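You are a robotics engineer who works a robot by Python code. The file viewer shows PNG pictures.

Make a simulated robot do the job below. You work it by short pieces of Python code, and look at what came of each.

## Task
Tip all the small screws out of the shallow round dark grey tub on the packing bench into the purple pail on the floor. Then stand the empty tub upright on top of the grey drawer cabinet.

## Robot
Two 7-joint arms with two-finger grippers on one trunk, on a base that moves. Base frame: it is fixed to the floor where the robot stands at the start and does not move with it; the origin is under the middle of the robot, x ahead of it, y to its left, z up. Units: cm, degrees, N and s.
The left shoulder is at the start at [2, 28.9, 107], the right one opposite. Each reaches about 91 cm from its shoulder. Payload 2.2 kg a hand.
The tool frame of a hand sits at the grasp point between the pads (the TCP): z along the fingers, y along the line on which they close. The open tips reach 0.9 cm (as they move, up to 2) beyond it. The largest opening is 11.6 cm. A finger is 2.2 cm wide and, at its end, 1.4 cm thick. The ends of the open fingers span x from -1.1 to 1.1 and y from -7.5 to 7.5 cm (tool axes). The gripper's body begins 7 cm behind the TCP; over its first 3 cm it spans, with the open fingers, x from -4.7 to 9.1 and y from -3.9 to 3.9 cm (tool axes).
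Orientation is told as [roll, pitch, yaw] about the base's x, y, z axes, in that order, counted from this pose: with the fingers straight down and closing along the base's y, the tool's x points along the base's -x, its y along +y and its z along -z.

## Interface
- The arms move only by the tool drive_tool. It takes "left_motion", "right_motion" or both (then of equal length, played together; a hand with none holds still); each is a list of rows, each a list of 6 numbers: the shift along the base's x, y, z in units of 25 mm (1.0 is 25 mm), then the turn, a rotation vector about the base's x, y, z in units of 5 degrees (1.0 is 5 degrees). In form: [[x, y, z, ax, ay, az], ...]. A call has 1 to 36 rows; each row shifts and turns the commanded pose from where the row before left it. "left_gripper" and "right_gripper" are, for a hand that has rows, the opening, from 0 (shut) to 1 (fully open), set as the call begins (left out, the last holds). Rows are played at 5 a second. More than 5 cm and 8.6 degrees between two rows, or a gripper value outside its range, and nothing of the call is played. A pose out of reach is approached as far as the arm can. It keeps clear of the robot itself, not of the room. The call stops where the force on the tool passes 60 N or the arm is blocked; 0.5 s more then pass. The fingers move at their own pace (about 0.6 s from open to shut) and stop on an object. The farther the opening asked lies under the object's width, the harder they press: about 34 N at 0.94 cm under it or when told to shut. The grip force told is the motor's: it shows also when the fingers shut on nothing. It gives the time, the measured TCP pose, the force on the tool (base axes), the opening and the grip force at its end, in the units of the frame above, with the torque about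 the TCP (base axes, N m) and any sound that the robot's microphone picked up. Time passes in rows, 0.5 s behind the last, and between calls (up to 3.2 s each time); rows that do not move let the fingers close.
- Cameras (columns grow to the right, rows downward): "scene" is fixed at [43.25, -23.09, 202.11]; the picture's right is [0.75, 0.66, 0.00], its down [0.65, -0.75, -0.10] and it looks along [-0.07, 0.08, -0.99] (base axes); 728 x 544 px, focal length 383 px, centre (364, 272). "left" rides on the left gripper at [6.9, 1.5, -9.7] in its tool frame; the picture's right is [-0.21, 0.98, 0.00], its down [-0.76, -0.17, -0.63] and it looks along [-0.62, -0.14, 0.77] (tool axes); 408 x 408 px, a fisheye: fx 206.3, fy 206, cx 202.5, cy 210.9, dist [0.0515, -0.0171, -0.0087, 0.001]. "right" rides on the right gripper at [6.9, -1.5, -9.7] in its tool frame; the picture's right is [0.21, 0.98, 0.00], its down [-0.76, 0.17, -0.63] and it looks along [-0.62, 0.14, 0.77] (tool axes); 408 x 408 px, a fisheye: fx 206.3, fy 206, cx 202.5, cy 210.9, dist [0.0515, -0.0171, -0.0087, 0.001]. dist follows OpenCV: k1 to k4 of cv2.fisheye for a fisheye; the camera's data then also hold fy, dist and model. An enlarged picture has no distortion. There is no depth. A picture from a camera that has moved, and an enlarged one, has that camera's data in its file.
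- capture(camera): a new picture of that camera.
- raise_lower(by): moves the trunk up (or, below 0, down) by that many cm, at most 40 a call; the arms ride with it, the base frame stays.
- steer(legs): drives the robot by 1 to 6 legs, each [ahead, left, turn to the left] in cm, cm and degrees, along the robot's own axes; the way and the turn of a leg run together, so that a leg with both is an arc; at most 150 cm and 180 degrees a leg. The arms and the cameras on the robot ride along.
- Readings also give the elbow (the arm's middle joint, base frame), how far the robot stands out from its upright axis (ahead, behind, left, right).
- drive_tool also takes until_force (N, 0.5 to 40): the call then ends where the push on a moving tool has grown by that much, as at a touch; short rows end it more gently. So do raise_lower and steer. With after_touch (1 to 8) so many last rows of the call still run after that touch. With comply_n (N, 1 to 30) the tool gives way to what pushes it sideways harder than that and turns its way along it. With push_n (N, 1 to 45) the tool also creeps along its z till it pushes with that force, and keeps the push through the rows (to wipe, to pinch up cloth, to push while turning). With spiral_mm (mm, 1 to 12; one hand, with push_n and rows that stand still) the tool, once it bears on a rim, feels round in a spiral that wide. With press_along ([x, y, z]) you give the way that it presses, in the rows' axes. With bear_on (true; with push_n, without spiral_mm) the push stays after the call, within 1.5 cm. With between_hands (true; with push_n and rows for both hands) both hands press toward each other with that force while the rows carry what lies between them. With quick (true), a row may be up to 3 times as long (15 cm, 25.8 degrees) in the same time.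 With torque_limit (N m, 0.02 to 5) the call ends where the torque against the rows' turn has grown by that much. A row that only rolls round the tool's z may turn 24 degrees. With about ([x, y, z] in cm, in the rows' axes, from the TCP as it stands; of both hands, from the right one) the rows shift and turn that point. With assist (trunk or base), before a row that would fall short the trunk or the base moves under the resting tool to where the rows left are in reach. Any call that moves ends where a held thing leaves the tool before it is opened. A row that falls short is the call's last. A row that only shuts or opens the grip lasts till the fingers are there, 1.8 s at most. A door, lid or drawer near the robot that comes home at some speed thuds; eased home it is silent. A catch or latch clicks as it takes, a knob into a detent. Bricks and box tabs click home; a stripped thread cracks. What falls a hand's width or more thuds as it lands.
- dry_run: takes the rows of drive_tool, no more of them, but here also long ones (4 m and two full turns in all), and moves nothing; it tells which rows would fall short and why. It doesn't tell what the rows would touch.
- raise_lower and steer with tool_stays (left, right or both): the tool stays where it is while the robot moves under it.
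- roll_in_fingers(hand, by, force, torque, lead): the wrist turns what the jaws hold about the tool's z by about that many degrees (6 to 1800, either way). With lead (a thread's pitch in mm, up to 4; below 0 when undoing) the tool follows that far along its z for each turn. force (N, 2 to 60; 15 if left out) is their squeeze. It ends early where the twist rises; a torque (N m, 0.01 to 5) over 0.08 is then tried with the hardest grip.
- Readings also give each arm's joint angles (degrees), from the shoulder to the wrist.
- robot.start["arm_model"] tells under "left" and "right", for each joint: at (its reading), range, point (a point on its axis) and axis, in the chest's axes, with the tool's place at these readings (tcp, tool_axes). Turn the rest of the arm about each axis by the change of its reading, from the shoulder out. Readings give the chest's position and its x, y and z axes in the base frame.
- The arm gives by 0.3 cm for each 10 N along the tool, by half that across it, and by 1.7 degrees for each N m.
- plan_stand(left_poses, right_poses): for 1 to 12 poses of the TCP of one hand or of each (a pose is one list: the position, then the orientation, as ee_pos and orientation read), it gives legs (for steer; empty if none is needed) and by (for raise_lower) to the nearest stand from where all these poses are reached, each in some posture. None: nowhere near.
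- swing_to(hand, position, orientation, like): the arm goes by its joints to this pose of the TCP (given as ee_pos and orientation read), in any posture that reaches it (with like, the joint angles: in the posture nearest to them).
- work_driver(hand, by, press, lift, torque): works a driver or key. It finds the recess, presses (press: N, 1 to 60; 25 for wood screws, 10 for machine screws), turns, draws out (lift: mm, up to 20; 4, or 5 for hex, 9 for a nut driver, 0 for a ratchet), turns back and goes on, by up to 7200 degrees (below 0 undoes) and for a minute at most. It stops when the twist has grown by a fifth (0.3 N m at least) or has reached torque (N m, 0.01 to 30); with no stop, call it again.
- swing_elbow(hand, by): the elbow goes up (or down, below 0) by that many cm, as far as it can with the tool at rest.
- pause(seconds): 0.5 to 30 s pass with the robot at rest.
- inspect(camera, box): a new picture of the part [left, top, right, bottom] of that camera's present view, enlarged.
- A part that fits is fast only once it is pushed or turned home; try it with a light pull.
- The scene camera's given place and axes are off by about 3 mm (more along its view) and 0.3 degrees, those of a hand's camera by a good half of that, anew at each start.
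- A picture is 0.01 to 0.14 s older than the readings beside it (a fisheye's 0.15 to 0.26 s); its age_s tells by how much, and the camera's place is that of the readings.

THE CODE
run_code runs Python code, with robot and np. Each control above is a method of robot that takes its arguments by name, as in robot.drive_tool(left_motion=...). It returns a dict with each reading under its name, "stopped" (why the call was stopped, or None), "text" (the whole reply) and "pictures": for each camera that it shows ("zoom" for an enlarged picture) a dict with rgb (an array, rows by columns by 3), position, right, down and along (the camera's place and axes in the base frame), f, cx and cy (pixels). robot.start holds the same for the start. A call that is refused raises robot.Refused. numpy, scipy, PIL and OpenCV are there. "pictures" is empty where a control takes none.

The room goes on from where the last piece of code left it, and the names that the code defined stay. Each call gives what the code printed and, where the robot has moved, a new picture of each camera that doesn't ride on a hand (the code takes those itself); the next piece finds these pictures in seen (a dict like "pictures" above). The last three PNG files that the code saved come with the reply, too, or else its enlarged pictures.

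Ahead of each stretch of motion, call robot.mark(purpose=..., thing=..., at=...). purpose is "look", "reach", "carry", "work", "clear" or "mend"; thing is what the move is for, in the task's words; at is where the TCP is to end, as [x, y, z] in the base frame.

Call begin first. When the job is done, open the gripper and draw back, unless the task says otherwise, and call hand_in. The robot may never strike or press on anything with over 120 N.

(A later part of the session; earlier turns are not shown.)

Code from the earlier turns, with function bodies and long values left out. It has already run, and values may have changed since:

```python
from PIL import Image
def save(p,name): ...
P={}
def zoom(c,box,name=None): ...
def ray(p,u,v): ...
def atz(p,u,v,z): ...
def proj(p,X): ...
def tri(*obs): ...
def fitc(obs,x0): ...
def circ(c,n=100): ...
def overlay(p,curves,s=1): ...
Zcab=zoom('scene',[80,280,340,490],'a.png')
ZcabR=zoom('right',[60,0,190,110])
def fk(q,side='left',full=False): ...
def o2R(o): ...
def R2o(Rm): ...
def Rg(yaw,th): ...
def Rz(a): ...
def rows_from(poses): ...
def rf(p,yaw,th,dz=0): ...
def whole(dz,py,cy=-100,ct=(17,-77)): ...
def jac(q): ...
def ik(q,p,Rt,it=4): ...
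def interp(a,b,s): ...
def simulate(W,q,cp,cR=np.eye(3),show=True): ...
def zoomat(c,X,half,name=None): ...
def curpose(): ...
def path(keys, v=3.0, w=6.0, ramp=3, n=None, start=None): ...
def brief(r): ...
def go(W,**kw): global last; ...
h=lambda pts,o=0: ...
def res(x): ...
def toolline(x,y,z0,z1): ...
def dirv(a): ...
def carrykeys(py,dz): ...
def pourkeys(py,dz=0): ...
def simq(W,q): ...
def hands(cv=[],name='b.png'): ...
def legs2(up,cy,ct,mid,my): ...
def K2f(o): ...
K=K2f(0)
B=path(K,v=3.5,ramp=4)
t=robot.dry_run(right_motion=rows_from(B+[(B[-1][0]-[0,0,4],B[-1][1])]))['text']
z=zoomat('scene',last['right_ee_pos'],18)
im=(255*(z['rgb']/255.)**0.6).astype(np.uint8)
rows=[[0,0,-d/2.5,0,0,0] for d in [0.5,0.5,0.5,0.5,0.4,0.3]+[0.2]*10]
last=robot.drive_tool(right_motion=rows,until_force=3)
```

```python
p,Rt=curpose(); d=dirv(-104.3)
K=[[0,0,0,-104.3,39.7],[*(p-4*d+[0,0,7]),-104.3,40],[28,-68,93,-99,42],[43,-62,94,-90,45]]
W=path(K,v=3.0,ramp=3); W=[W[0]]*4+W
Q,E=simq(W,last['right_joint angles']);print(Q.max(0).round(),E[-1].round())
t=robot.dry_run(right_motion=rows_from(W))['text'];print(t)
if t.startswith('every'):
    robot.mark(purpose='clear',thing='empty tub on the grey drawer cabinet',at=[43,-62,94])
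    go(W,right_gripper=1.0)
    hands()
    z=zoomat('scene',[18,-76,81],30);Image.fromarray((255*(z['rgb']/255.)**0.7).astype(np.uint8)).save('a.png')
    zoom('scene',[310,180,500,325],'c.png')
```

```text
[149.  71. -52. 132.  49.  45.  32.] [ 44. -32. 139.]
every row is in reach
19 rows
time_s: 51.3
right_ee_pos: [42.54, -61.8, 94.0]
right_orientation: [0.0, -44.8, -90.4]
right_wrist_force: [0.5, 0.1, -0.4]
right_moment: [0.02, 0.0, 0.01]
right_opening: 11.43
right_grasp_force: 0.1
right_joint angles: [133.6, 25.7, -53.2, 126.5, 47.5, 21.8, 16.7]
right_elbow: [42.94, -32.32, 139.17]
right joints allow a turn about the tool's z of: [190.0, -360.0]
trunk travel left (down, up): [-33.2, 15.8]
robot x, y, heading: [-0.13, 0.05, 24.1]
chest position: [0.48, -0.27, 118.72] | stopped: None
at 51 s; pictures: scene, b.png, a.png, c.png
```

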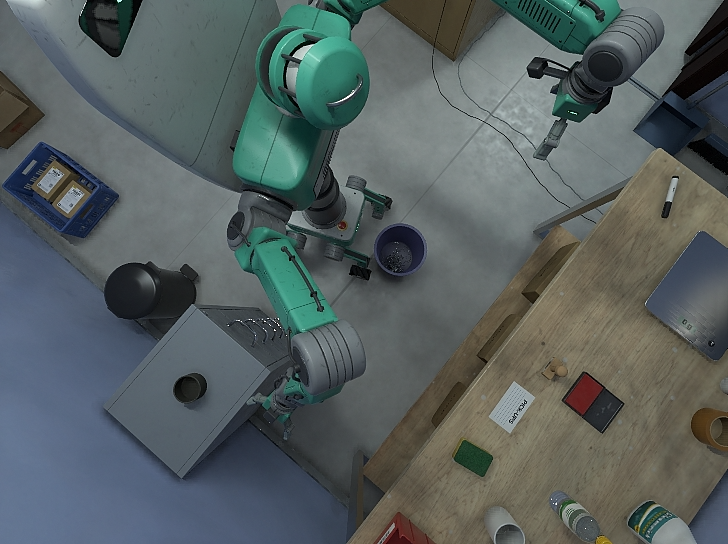

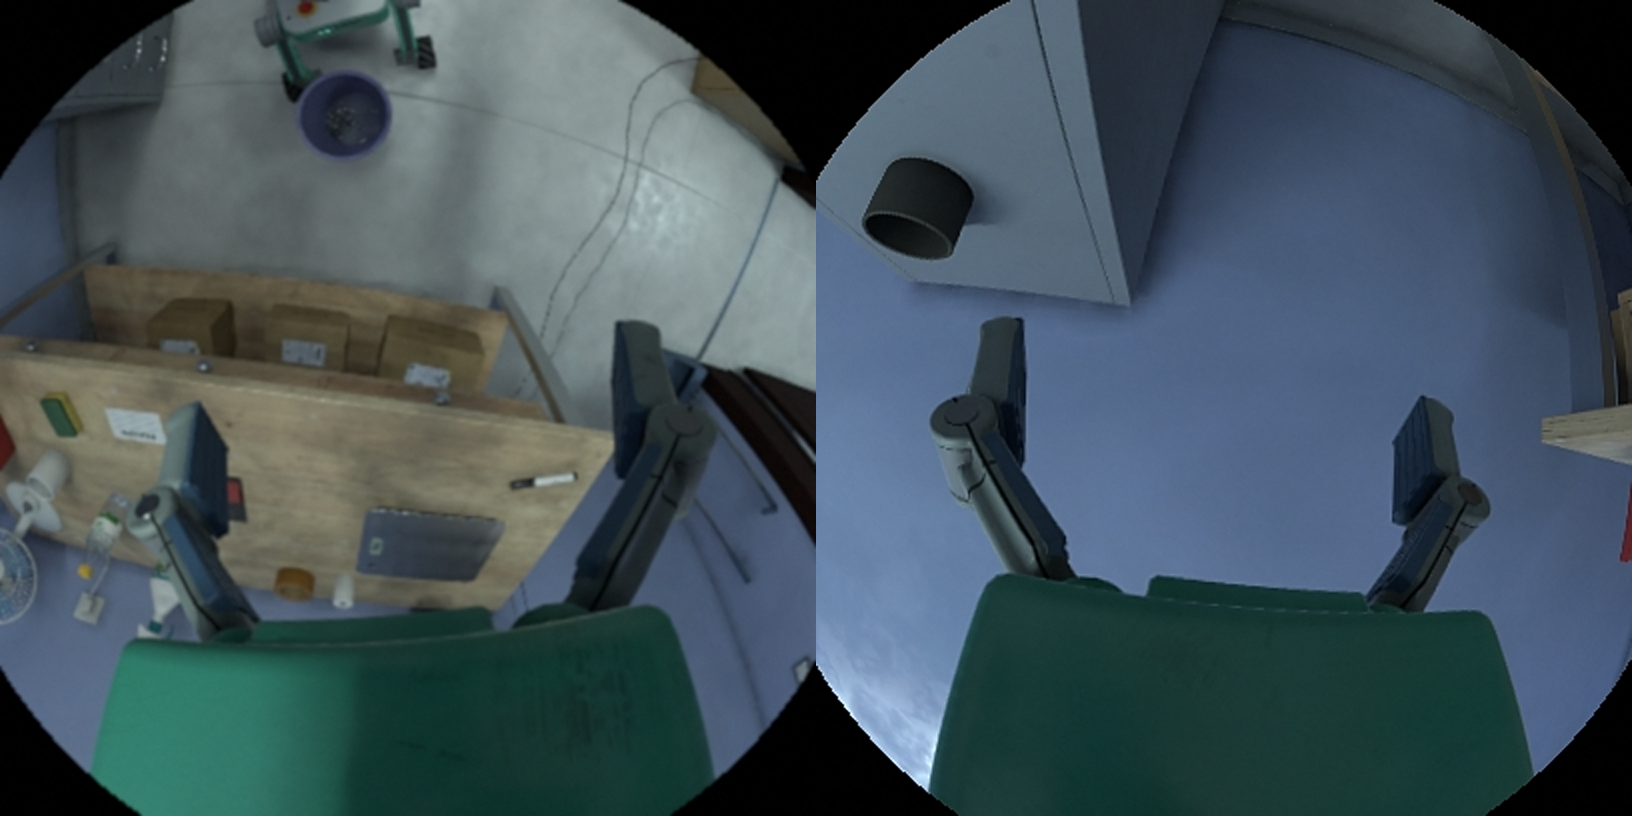

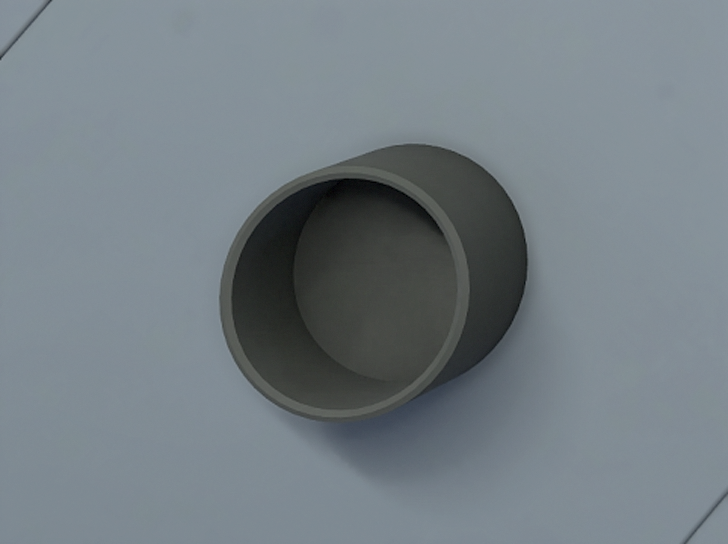

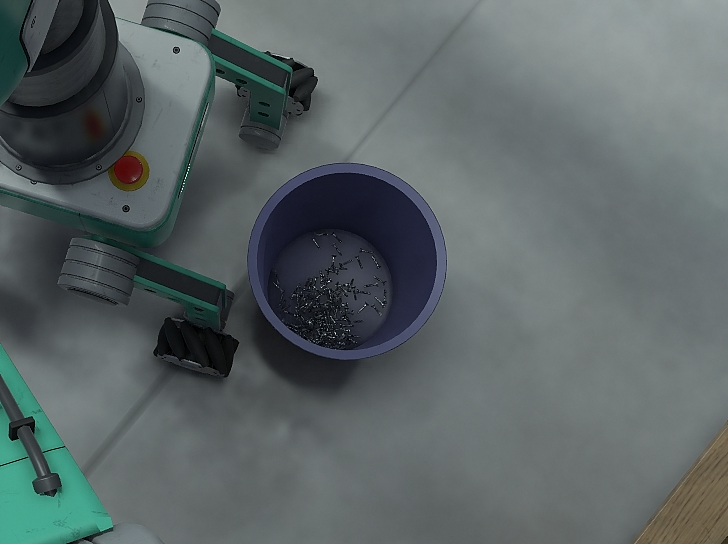

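Request:
hand_in()

```text
Handed in.
```

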